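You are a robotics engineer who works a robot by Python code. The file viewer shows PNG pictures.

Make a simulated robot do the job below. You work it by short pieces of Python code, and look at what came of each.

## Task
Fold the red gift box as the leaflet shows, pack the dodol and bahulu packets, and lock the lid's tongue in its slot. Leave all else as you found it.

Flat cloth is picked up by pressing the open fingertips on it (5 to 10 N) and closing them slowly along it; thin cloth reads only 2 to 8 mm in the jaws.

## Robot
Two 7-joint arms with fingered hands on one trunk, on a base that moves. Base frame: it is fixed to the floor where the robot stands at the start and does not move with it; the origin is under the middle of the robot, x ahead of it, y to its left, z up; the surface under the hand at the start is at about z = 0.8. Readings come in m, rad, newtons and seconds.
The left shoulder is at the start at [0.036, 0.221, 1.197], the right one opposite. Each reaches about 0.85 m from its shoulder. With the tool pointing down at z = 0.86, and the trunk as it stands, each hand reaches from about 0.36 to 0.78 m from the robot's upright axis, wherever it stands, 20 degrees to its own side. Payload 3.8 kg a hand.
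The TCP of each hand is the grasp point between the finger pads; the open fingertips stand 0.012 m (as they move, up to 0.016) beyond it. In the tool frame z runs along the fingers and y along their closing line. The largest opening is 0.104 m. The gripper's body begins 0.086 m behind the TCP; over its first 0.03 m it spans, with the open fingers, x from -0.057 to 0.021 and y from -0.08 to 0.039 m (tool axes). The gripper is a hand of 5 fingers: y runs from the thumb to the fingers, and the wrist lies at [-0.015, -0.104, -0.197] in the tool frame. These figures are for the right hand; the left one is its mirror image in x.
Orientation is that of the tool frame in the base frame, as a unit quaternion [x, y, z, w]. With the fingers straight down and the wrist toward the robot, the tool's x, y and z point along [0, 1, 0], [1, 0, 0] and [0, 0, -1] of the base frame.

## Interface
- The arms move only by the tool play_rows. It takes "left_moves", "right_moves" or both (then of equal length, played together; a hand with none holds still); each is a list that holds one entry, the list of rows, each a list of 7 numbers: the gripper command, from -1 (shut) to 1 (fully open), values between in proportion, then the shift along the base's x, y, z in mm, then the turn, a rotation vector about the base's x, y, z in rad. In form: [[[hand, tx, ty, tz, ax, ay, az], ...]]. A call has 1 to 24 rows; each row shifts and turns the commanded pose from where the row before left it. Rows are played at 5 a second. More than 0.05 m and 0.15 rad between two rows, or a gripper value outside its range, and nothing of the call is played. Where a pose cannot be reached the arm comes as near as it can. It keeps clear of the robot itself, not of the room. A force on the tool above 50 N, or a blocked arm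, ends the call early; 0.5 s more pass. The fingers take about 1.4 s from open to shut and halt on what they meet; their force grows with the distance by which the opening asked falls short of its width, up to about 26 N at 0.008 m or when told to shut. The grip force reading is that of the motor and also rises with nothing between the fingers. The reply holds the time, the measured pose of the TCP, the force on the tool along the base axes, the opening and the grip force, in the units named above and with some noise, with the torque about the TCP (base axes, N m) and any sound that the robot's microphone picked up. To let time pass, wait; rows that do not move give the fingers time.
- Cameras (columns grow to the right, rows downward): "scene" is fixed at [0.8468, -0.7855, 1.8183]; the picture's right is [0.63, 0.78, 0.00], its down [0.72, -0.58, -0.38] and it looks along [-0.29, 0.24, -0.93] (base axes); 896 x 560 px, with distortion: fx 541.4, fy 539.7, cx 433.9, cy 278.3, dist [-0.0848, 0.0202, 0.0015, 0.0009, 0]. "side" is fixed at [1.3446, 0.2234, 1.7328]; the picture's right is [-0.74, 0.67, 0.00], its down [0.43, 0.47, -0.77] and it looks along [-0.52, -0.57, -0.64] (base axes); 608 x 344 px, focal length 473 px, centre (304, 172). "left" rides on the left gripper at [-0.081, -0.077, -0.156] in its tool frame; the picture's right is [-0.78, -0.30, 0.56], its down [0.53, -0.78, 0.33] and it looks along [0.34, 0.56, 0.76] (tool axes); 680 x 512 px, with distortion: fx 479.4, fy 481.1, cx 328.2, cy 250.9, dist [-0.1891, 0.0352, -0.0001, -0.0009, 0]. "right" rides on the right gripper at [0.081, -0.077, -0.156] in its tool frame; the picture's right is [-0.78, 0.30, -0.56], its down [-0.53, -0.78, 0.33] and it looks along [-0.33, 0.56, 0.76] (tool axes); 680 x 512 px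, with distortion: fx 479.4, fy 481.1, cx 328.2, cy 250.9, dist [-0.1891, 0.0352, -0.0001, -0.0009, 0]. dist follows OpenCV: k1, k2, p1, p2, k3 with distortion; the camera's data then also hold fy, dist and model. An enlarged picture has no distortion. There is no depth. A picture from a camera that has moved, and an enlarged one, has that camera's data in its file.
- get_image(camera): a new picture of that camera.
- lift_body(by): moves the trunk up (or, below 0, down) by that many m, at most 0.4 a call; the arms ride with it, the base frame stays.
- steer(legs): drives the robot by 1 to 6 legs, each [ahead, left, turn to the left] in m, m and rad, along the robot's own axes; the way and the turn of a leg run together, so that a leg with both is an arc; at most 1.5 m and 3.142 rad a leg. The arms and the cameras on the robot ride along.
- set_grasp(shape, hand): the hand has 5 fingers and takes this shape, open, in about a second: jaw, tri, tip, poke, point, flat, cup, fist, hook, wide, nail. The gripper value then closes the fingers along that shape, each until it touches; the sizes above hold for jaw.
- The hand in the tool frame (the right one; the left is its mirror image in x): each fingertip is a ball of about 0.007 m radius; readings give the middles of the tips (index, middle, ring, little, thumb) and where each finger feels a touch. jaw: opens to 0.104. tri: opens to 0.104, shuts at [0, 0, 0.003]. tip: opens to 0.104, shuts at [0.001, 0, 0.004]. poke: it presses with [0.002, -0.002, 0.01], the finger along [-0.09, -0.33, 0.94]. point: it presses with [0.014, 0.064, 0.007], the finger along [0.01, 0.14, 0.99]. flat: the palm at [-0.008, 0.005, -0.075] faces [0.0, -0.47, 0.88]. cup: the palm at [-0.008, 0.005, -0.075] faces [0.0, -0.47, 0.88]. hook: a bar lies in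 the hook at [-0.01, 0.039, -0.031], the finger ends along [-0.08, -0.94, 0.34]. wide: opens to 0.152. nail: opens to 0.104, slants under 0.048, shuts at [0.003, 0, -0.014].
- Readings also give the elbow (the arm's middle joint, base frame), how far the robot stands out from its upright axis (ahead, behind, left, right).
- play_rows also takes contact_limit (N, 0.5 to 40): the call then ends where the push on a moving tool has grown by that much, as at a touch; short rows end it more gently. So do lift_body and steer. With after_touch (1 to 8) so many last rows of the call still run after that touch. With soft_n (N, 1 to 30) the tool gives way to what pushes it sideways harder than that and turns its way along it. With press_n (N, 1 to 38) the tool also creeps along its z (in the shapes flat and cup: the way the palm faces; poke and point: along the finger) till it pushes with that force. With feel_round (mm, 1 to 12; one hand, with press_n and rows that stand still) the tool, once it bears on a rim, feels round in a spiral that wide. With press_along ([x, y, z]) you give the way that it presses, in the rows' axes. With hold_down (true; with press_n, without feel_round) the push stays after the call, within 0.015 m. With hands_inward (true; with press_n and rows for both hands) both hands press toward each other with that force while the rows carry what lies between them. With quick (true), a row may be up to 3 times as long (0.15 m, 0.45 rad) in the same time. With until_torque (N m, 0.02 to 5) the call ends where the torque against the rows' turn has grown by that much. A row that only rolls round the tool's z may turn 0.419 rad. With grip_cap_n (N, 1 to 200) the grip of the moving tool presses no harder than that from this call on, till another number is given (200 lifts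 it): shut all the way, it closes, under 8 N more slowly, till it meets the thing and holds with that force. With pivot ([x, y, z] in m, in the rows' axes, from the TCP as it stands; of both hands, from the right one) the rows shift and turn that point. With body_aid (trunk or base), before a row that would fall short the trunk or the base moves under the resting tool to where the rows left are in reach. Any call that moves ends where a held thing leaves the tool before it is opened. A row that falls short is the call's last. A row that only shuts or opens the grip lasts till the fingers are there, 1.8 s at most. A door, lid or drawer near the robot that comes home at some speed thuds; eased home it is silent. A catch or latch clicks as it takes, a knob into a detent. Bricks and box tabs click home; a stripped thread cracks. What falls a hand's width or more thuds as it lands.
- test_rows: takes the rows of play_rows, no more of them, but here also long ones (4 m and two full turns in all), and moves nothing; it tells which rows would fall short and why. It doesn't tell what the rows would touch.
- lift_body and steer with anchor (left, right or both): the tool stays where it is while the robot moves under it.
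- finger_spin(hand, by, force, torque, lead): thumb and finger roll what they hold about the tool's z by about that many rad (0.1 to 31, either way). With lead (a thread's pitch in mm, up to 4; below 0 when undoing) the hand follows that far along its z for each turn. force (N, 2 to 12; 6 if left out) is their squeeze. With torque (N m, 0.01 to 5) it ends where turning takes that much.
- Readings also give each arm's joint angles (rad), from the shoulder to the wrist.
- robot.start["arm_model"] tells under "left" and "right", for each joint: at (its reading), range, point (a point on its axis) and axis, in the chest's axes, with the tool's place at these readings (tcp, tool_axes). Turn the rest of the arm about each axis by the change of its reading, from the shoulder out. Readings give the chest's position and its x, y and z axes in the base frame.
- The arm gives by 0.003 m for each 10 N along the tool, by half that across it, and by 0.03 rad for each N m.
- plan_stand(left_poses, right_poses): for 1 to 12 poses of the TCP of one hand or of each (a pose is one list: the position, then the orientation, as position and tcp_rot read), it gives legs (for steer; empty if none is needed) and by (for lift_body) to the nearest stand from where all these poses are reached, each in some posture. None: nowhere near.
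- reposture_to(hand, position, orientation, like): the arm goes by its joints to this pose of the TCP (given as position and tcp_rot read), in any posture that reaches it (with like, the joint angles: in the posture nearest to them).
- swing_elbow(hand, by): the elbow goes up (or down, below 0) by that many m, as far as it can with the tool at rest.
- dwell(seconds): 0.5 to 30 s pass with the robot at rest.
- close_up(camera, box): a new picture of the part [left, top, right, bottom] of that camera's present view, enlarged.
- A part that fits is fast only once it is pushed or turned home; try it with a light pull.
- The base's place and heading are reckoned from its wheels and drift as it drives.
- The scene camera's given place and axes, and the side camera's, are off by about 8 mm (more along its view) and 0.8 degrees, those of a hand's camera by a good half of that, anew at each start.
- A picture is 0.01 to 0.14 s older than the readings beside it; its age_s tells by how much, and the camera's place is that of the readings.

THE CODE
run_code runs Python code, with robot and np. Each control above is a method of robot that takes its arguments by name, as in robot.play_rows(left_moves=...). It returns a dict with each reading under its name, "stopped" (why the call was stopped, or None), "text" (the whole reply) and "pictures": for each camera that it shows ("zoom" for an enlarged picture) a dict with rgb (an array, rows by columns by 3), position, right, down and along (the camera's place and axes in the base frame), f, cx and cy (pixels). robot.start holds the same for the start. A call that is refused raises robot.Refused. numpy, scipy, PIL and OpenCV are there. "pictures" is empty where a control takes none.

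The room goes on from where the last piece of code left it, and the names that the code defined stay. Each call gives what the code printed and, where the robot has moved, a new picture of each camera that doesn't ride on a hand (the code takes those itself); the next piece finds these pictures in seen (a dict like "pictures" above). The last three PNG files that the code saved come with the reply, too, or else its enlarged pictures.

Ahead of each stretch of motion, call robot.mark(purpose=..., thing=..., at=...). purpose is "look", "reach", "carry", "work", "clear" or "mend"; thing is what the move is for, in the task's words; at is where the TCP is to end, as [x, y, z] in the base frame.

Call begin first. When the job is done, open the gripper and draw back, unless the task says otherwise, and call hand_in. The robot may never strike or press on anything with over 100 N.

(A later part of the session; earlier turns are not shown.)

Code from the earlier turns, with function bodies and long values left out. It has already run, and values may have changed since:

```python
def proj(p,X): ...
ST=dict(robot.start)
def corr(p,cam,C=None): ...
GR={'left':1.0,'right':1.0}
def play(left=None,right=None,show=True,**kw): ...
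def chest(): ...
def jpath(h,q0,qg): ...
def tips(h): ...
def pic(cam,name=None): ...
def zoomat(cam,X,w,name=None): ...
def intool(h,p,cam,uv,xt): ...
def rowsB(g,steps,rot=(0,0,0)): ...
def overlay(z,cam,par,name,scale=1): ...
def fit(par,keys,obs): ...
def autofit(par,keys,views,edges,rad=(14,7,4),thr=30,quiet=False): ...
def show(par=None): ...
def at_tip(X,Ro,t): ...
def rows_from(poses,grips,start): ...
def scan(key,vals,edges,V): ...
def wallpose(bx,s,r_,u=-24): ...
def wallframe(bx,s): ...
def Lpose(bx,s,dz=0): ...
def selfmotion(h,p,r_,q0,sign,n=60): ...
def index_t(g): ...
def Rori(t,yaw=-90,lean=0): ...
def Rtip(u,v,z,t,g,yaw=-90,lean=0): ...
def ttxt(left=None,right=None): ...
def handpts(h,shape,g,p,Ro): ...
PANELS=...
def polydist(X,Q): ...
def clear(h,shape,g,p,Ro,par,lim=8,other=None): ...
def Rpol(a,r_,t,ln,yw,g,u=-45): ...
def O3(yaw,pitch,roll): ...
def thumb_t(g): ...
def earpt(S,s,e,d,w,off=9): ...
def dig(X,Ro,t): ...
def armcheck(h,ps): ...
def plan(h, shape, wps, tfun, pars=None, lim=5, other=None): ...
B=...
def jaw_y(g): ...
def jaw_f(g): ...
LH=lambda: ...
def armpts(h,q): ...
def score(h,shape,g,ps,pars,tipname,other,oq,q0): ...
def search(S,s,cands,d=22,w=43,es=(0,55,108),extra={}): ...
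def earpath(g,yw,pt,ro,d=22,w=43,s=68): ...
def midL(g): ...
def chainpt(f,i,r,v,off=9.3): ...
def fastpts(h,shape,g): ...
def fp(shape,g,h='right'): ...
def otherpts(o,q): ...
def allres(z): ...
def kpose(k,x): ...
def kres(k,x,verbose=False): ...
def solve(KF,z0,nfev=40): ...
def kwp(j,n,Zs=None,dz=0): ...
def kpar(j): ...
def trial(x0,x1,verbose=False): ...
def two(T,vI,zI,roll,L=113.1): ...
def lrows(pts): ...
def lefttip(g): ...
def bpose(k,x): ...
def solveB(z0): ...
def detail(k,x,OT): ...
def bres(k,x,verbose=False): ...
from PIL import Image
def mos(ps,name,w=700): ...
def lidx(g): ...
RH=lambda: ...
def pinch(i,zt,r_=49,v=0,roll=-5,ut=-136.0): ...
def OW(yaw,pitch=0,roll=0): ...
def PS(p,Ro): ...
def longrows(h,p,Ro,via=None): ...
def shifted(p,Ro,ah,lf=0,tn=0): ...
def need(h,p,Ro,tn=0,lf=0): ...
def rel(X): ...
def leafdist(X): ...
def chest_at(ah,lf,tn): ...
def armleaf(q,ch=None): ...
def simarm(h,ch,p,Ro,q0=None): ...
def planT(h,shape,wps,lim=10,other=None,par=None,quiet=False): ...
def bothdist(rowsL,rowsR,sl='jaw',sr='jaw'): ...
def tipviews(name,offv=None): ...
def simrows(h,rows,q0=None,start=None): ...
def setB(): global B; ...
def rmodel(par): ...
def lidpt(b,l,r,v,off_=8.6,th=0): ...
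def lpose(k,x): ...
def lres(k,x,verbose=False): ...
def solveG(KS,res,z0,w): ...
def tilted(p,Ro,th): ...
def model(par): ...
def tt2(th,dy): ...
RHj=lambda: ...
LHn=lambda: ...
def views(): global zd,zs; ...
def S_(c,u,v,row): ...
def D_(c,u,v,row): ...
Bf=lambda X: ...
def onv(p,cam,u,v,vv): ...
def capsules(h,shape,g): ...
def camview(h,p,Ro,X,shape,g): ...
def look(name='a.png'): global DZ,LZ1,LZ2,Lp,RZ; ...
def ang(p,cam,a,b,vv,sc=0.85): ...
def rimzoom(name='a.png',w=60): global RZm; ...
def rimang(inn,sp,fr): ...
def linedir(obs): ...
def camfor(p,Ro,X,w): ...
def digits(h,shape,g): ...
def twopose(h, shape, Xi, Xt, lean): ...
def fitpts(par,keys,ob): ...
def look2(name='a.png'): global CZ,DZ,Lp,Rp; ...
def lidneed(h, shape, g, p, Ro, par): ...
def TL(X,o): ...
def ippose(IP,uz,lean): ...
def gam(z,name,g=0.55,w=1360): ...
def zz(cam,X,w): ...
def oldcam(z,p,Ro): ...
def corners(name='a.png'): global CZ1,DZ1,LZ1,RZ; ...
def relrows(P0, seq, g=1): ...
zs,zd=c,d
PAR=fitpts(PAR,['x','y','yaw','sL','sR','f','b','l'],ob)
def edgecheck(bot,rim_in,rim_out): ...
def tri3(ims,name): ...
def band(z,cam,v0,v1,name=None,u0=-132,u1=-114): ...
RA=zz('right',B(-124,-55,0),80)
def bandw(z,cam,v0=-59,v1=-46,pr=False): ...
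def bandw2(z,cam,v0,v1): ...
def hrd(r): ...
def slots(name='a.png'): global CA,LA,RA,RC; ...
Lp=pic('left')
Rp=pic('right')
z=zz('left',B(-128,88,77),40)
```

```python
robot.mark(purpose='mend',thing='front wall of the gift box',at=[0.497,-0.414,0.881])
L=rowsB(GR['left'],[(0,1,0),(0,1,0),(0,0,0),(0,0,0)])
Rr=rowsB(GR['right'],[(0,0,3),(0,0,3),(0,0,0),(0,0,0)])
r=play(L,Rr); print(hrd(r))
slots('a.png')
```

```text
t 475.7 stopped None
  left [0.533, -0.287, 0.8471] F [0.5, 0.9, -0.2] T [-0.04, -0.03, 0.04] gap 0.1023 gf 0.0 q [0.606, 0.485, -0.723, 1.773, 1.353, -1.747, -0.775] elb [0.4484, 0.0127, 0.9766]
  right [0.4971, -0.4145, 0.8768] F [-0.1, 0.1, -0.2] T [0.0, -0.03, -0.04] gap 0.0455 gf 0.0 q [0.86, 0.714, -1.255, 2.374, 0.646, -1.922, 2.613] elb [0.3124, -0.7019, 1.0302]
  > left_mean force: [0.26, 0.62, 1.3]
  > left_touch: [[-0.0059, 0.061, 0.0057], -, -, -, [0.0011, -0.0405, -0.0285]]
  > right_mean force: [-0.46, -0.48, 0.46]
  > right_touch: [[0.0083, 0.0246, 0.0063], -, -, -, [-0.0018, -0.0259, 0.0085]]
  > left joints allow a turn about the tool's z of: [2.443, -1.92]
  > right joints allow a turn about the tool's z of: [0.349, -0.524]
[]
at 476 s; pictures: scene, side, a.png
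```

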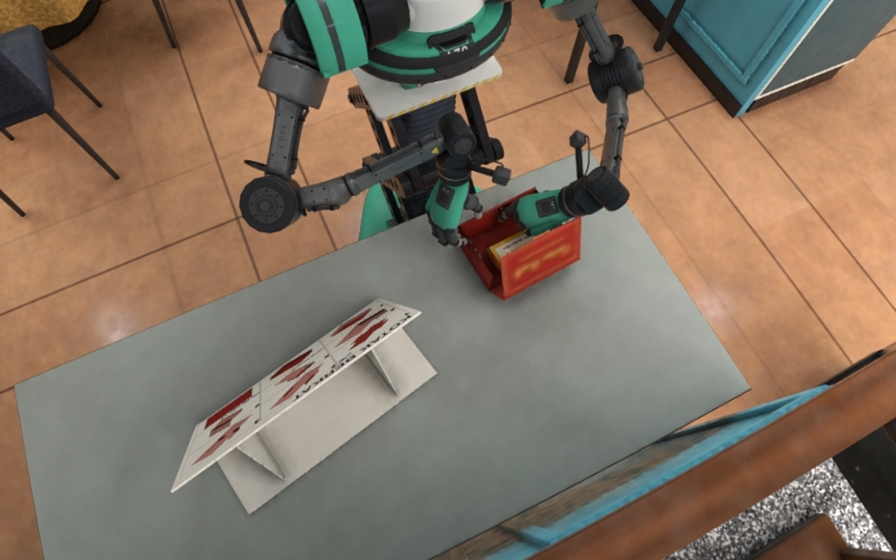

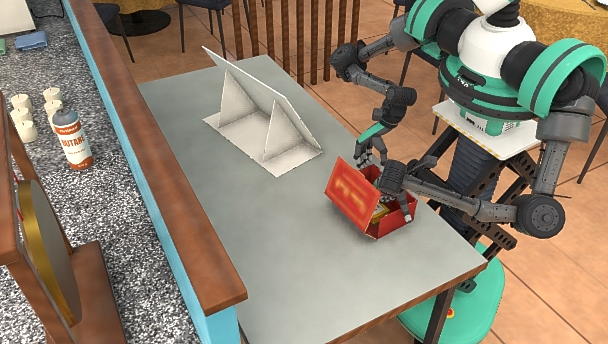

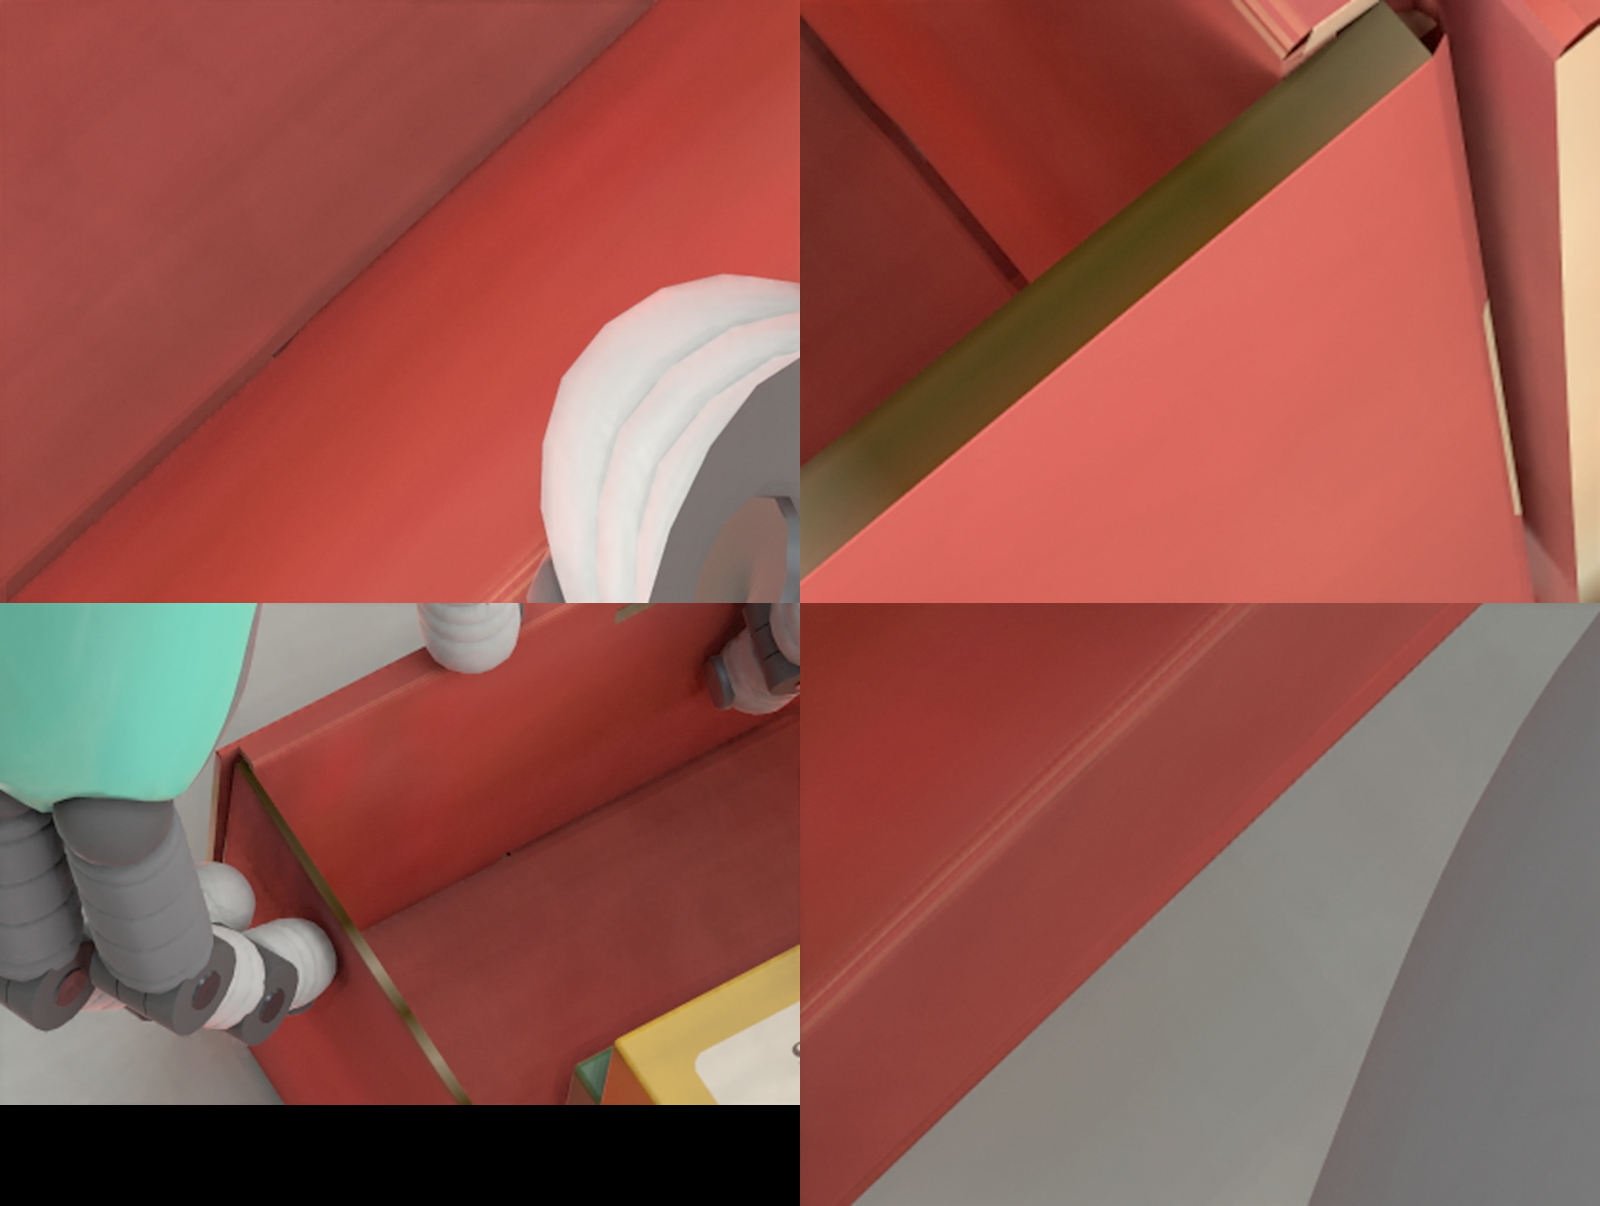

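```python
print(ST['left_fingertips'],ST['right_fingertips'])
print([B.inv(x).round(1) for x in tips('left')])
print([B.inv(x).round(1) for x in tips('right')])
LZ=zz('left',B(-128,84,77),50); RZ=zz('right',B(-126,-93,76),60)
a=zz('left',B(-100,84,70),200); b=zz('right',B(-100,-80,70),240)
mos([LZ,RZ,a,b],'a.png',800)
```

```text
[[0.0004, 0.0582, 0.0014], [0.0092, -0.0041, -0.0464], [0.0253, -0.0063, -0.0553], [0.0373, -0.008, -0.062], [-0.0005, -0.059, 0.0018]] [[0.0065, 0.0305, 0.0032], [-0.0111, 0.03, 0.0043], [-0.0269, 0.0309, -0.0009], [-0.0424, 0.032, -0.0112], [-0.0006, -0.0295, 0.0029]]
[array([-121.6,   -5.2,   38.5]), array([-85.6,  46.4,  86.4]), array([-67.5,  44.4,  89.6]), array([-53.9,  43. ,  92. ]), array([-98. , 109.1,  49.8])]
[array([ -93.7, -102.1,   62.6]), array([-109.7, -108. ,   57.8]), array([-123.6, -117. ,   58.6]), array([-137.4, -128.3,   63.9]), array([-126.7,  -56. ,   83.5])]
at 476 s; pictures: a.png
```

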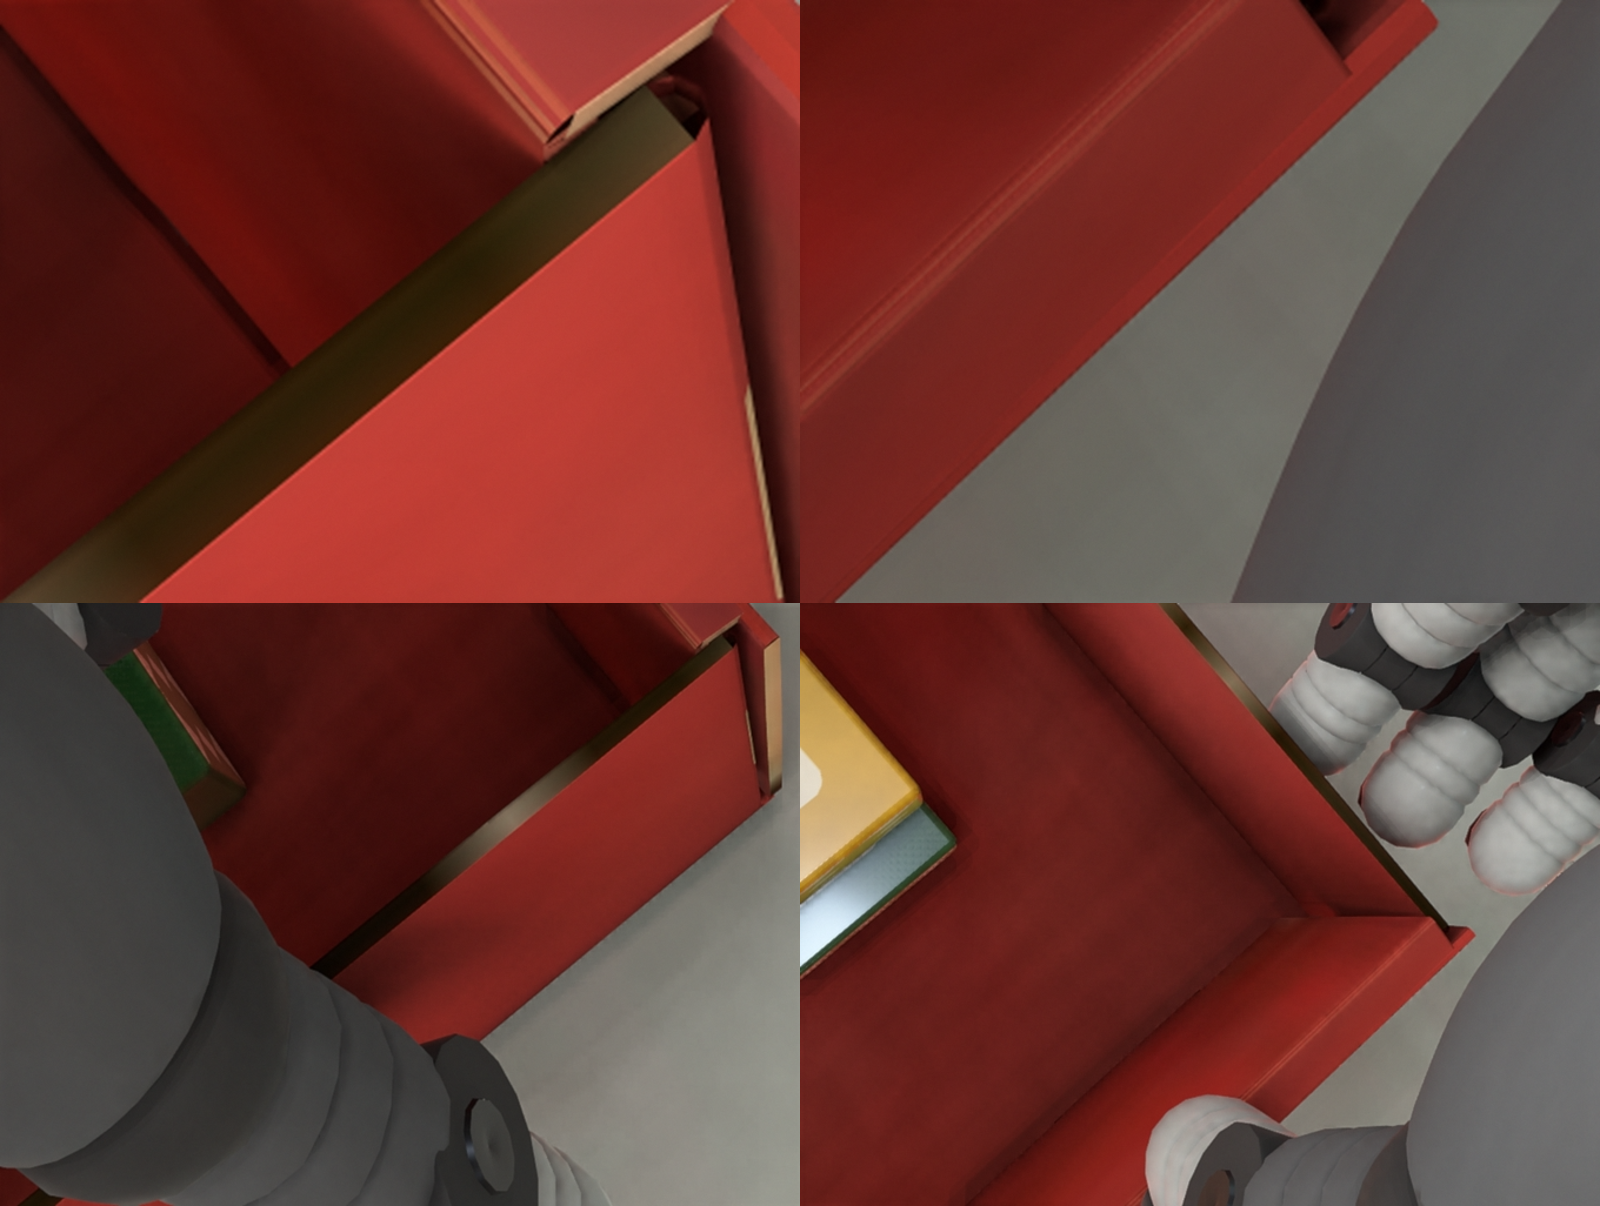

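```python
L=rowsB(GR['left'],[(0.5,1.5,0),(0,0,0),(0,0,0)])
Rr=rowsB(GR['right'],[(0,-1.5,0),(0,0,0),(0,0,0)])
r=play(L,Rr); print(hrd(r))
def c4(name='a.png'):
    global LZ,RZ,RA
    LZ=zz('left',B(-130,86,77),50); RZ=zz('right',B(-126,-95,76),60)
    RA=zz('right',B(-124,-55,0),80); b=zz('right',B(-100,-80,70),240)
    mos([LZ,RZ,RA,b],name,800)
c4()
print([B.inv(x).round(1) for x in tips('left')][::4])
print([B.inv(x).round(1) for x in tips('right')][::4])
```

```text
t 476.5 stopped None
  left [0.5356, -0.2849, 0.8459] F [-0.2, 0.5, 0.4] T [0.0, -0.04, 0.01] gap 0.102 gf 0.1 q [0.607, 0.487, -0.723, 1.77, 1.354, -1.749, -0.778] elb [0.4484, 0.0127, 0.9766]
  right [0.4978, -0.4166, 0.8784] F [-0.3, 0.0, 0.7] T [-0.06, 0.01, -0.01] gap 0.0465 gf 0.0 q [0.86, 0.719, -1.253, 2.375, 0.646, -1.916, 2.609] elb [0.3076, -0.7042, 1.0325]
  > left_mean force: [0.09, -0.32, 0.2]
  > right_mean force: [-0.02, -0.32, -0.06]
  > left joints allow a turn about the tool's z of: [2.443, -1.92]
  > right joints allow a turn about the tool's z of: [0.349, -0.524]
[]
[array([-119.8,   -2.5,   37.5]), array([-95.8, 111. ,  47.6])]
[array([ -92.5, -104.2,   63.9]), array([-125.6,  -55.9,   86.4])]
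at 477 s; pictures: scene, side, a.png
```

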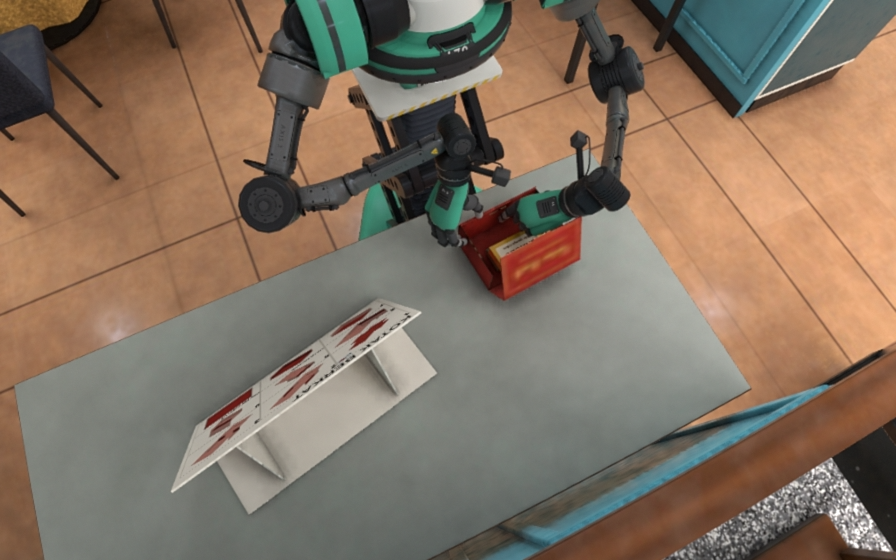

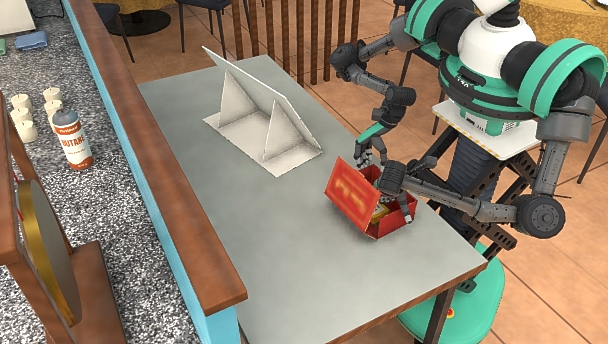

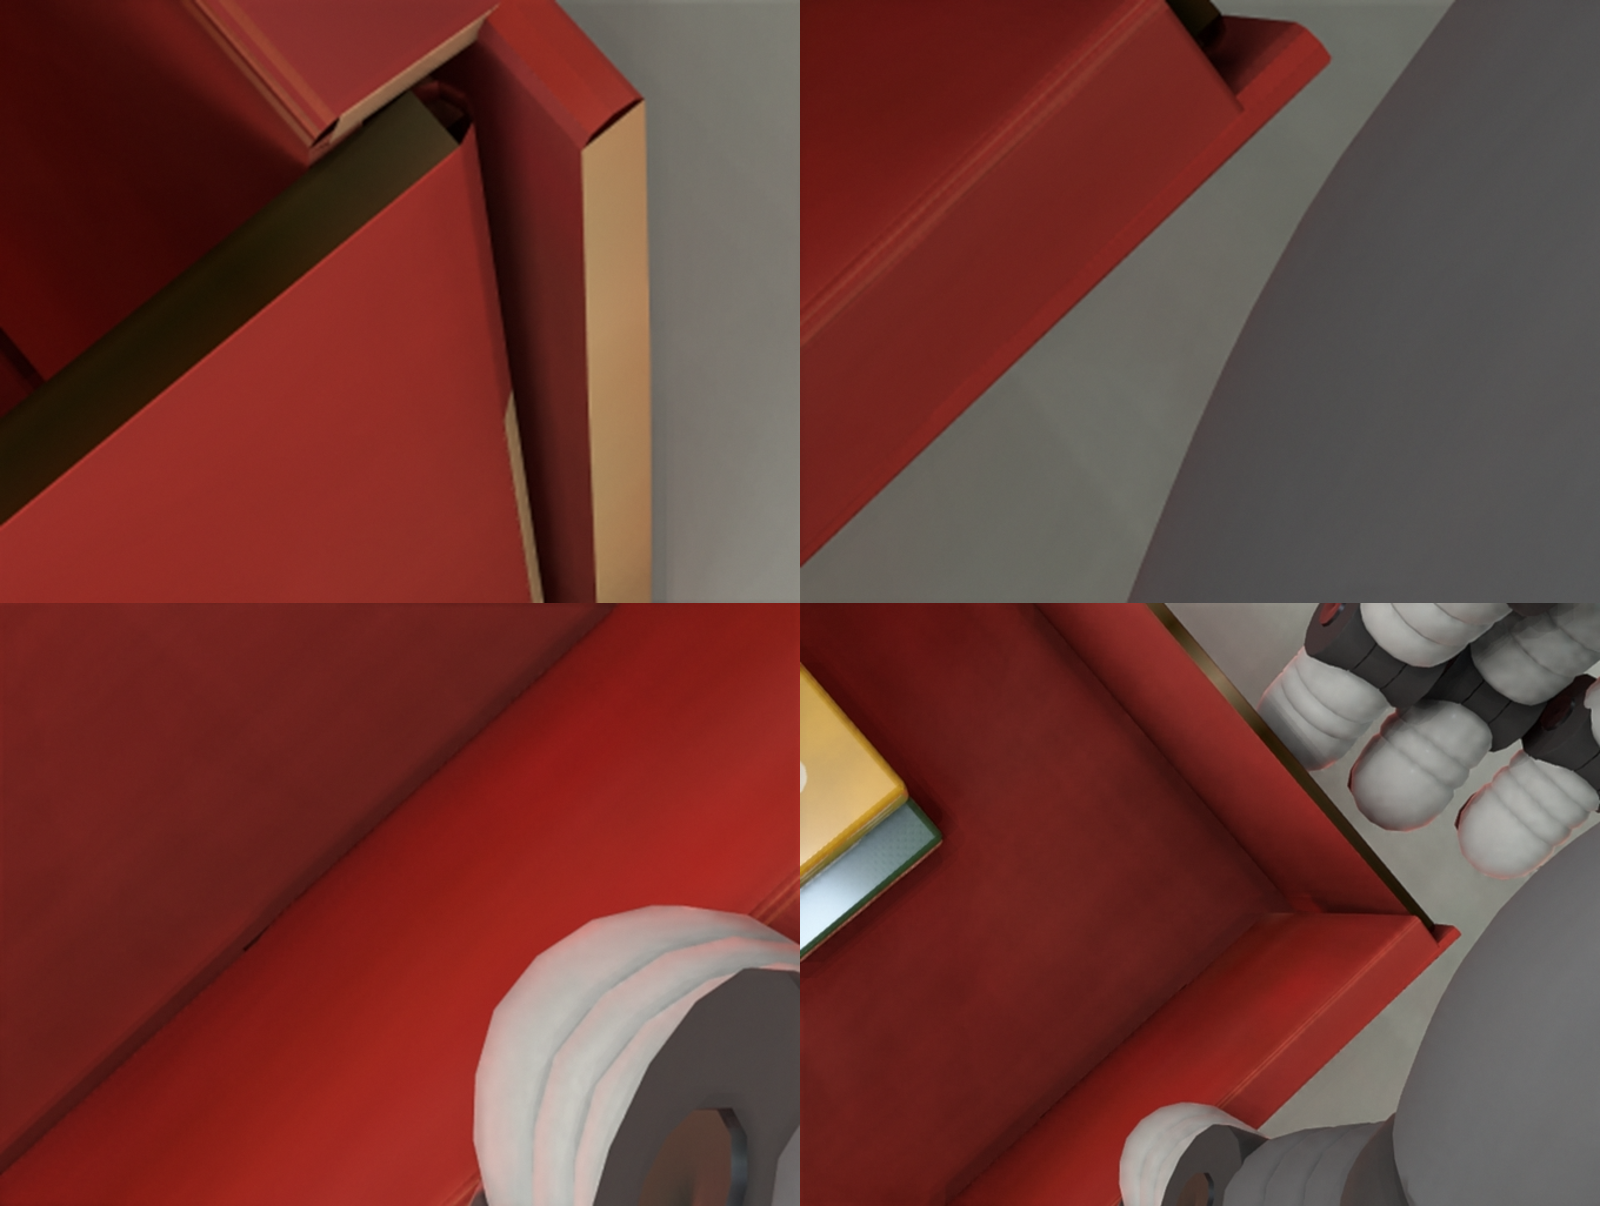

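```python
a=zoomat('side',B(-128,86,74),20); b=zoomat('scene',B(-128,-92,74),24); c=zoomat('scene',B(-128,86,74),24); d=zoomat('side',B(-128,-92,74),20)
def g_(z,g=0.6):
    return {'rgb':(255*(z['rgb']/255.)**g).astype('uint8')}
mos([g_(a),g_(b),g_(c),g_(d)],'a.png',800)
```

```text
at 477 s; pictures: a.png
```

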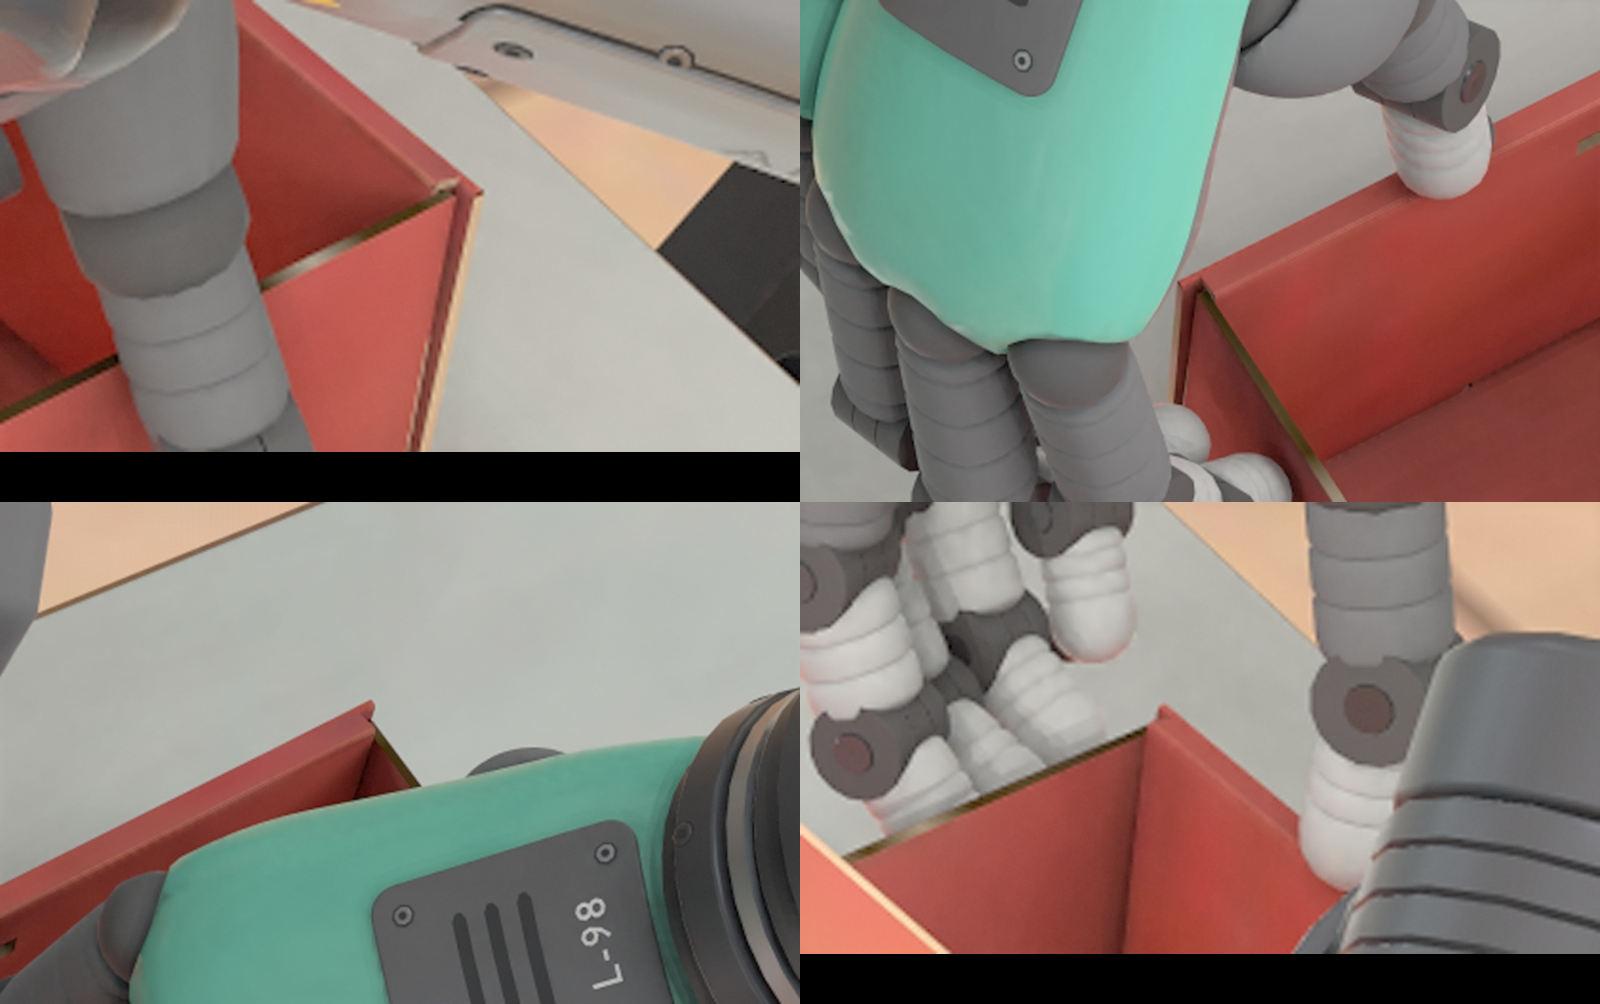

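```python
print(a['rgb'].shape,a['f'])
acc=[]
for i in range(8):
    z=zoomat('side',B(-128,86,74),20); acc.append(z['rgb'].astype(float))
m=np.mean(acc,0)
h,w,_=m.shape
x0,y0=int(450/800*w),int(190/452*h)
cr=m[y0-30:y0+30,x0-45:x0+35]
Image.fromarray((255*(cr/255)**0.7).astype('uint8')).resize((1280,960),Image.BICUBIC).save('a.png')
SZ=z; print(x0-45,y0-30)
acc=[]
for i in range(8):
    z=zoomat('scene',B(-128,-92,74),24); acc.append(z['rgb'].astype(float))
m=np.mean(acc,0); h,w,_=m.shape
x0,y0=int(405/800*w),int(290/500*h)
cr=m[y0-30:y0+30,x0-40:x0+40]
Image.fromarray((255*(cr/255)**0.7).astype('uint8')).resize((1280,960),Image.BICUBIC).save('b.png')
print(z['f'],m.shape)
```

```text
(344, 608, 3) 7561.1
297 114
7752.5 (563, 896, 3)
at 477 s; pictures: a.png, b.png
```

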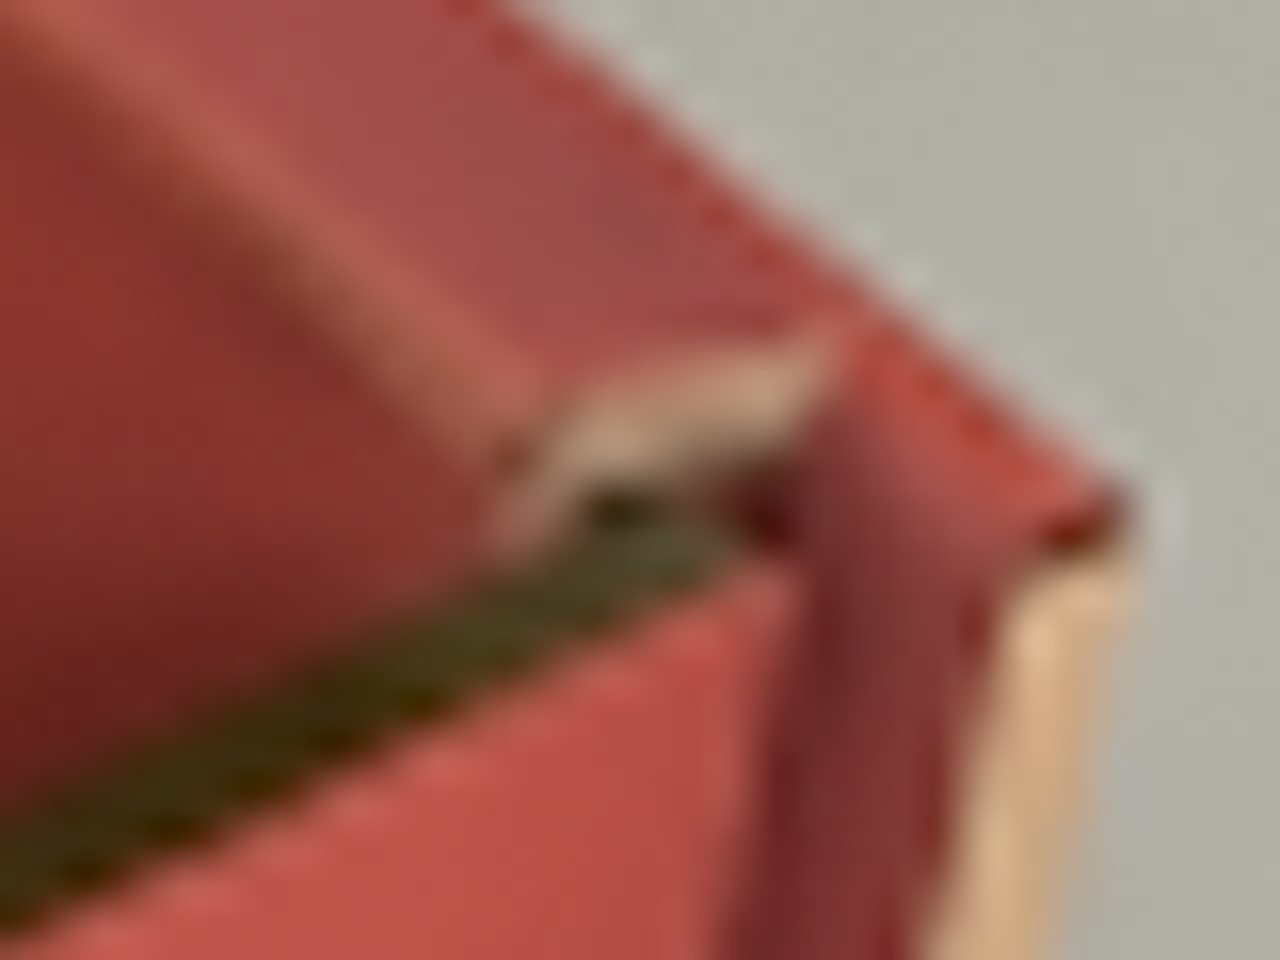

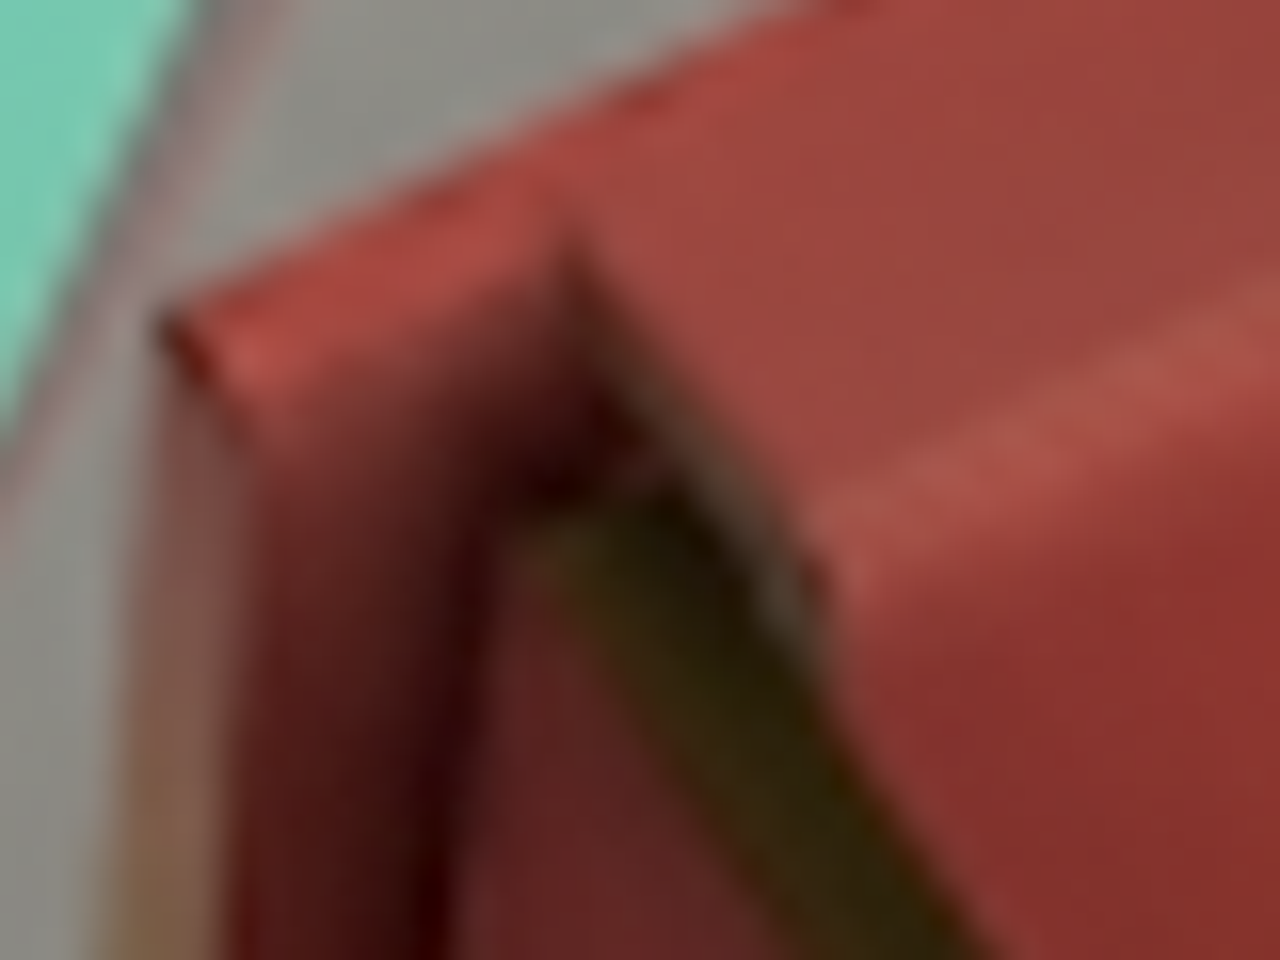

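```python
views(); show()
print(zs['rgb'].shape, zd['rgb'].shape)
print(list(model(PAR).keys()))
print({k:np.round(B.inv(np.array(v)),1).tolist() for k,v in list(rmodel(PAR).items())[:3]} if False else '')
print(PANELS)
```

```text
(563, 896, 3) (344, 608, 3)
Traceback (most recent call last):
  File "code216", line 4, in <module>
    print(list(model(PAR).keys()))
               ^^^^^^^^^^^^^^^
AttributeError: 'tuple' object has no attribute 'keys'
at 477 s; pictures: a.png, b.png
```

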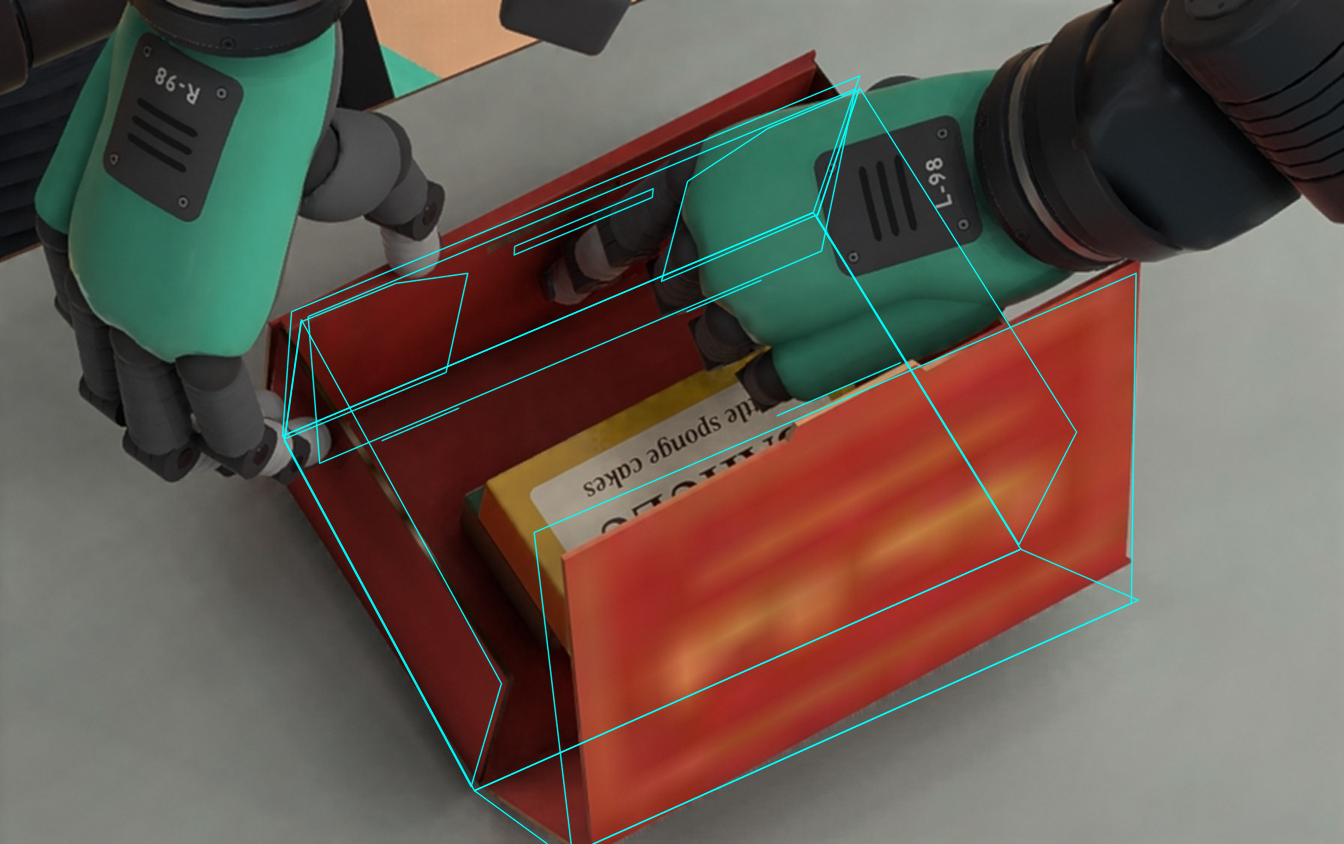

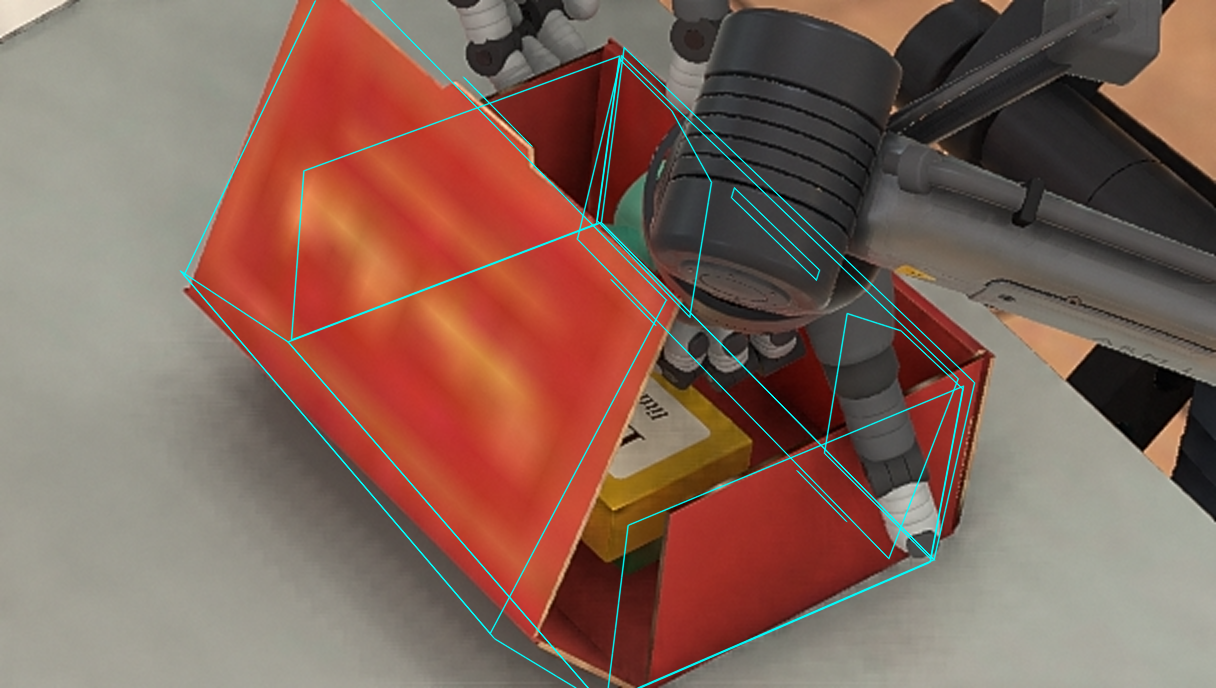

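```python
m=model(PAR); print(len(m),[type(x) for x in m])
for x in m:
    if isinstance(x,dict):
        for k,v in x.items(): print(k,Bf(v) if np.ndim(v)==1 else v)
print(PANELS)
```

```text
2 [<class 'dict'>, <class 'list'>]
floorLB [-0.  91.2  0. ]
floorLF [-126.3   91.2    0. ]
sideLB [-1.5 90.4 75.4]
sideLF [-124.5   90.4   75.4]
sideLB0 [-1.5 91.5  0. ]
sideLF0 [-124.5   91.5    0. ]
earL0 [-124.5   91.5    1.5]
earL1 [-124.5   37.     0.7]
earL [-124.5   36.1   61.3]
earL2 [-124.5   60.4   73.8]
earL3 [-124.5   90.4   74.2]
frontL [-127.4   91.8   76.7]
spineL [-123.9   88.3   77. ]
innerL [-112.3   85.8    2.5]
taboL [-112.    65.     0.5]
tabiL [-112.    39.     0.5]
slotAL [-122.7   22.5   69.6]
slotBL [-122.1   22.5   65.6]
backL [43.1 90.9 50.6]
lid0L [43.1 88.6 50.6]
lidL [ -6.5  87.7 160. ]
tongueL [ -8.1  18.  163.6]
floorRB [  0.  -91.2   0. ]
floorRF [-126.3  -91.2    0. ]
sideRB [ -1.5 -90.   75.4]
sideRF [-124.5  -90.    75.4]
sideRB0 [ -1.5 -91.5   0. ]
sideRF0 [-124.5  -91.5    0. ]
earR0 [-124.5  -91.5    1.5]
earR1 [-124.5  -37.     0.5]
earR [-124.5  -35.8   61. ]
earR2 [-124.5  -60.1   73.6]
earR3 [-124.5  -90.1   74.2]
frontR [-127.4  -91.8   76.7]
spineR [-123.9  -88.3   77. ]
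innerR [-112.3  -85.8    2.5]
taboR [-112.   -65.     0.5]
tabiR [-112.   -39.     0.5]
slotAR [-122.7  -22.5   69.6]
slotBR [-122.1  -22.5   65.6]
backR [ 43.1 -90.9  50.6]
lid0R [ 43.1 -88.6  50.6]
lidR [ -6.5 -87.7 160. ]
tongueR [ -8.1 -18.  163.6]
{'sideL': ['sideLB0', 'sideLB', 'sideLF', 'sideLF0'], 'sideR': ['sideRB0', 'sideRB', 'sideRF', 'sideRF0'], 'earL': ['earL0', 'earL1', 'earL', 'earL2', 'earL3'], 'earR': ['earR0', 'earR1', 'earR', 'earR2', 'earR3'], 'front': ['floorLF', 'frontL', 'frontR', 'floorRF'], 'inner': ['spineL', 'innerL', 'innerR', 'spineR'], 'back': ['floorLB', 'backL', 'backR', 'floorRB'], 'lid': ['lid0L', 'lidL', 'lidR', 'lid0R'], 'tabL': ['tabiL', 'taboL', 'innerL'], 'tabR': ['tabiR', 'taboR', 'innerR']}
at 477 s; pictures: none, as the robot has not moved
```

```python
cs=corr(zs,'scene'); cd=corr(zd,'side')
ob=[(cs,'frontL',543.3,34),(cs,'frontR',180.5,215.5),(cs,'sideRB',340,454.7),(cs,'lidR',376.5,371.3),(cs,'lidL',759.3,174.7),(cs,'backL',753.3,374.7),
    (cd,'frontL',495.5,177.5),(cd,'frontR',305.5,20),(cd,'sideLB',335,257),(cd,'backR',92.5,145),(cd,'backL',268.5,321.5),(cd,'lidL',337.5,154)]
PAR=dict(PAR); PAR.update(sL=91.8,sR=91.8,i=179.5)
res=fitpts(PAR,['x','y','yaw','b','l','f'],ob)
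print(res)
```

```text
{'x': 0.6226, 'y': -0.3593, 'yaw': -9.8121, 'b': 45.9548, 'l': 63.8722, 'f': 90.3945} [ 0.8 -0.3  0.3 -0.3  0.  -4.9 -0.3  2.8  0.8 -1.   0.7  0.3  0.1 -0.6
 -1.  -1.8 -0.6 -2.3 -0.8 -0.2 -0.4 -0.1  1.2 -4.2]
{'x': 0.6226301032177194, 'y': -0.35928925225244446, 'yaw': -9.812110312012846, 'sL': 91.8, 'sR': 91.8, 'eL': 90, 'eR': 90, 'f': 90.39452657758316, 'i': 179.5, 'th': 0, 'b': 45.95476712239794, 'l': 63.87217231497335}
at 477 s; pictures: none, as the robot has not moved
```

```python
PAR=res; setB()
print([B.inv(x).round(1) for x in tips('left')][::4])
print([B.inv(x).round(1) for x in tips('right')][::4])
Rp=pic('right'); Lp=pic('left')
z1=zz('right',B(-125,-70,77),160); z2=zz('left',B(-125,80,77),160)
from PIL import ImageDraw
def ovl(z,cam,lines,s=1.2):
    im=Image.fromarray((255*(z['rgb']/255.)**0.6).astype('uint8')); im=im.resize((int(im.width*s),int(im.height*s)),Image.BICUBIC); d=ImageDraw.Draw(im)
    c=corr(z,cam)
    for ln in lines:
        P=proj(c,np.array([B(*x) for x in ln]))
        d.line([tuple((p[:2]+0.5)*s) for p in P],fill=(0,255,255),width=1)
    return {'rgb':np.array(im)}
lines=[[(-127,-91.8,76.7),(-127,91.8,76.7)],[(-121.5,-88.3,77.5),(-121.5,88.3,77.5)],[(-124.5,88.3,74.7),(-1.5,88.3,74.7)],[(-124.5,-88.3,74.7),(-1.5,-88.3,74.7)],[(-121.5,-65,0),(-121.5,-39,0)]]
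mos([ovl(z1,'right',lines),ovl(z2,'left',lines)],'a.png',800)
```

```text
[array([-112.2,    3.5,   37.5]), array([-79.8, 114.9,  47.6])]
[array([ -92.4, -100. ,   63.9]), array([-121.9,  -49.4,   86.4])]
at 477 s; pictures: a.png
```

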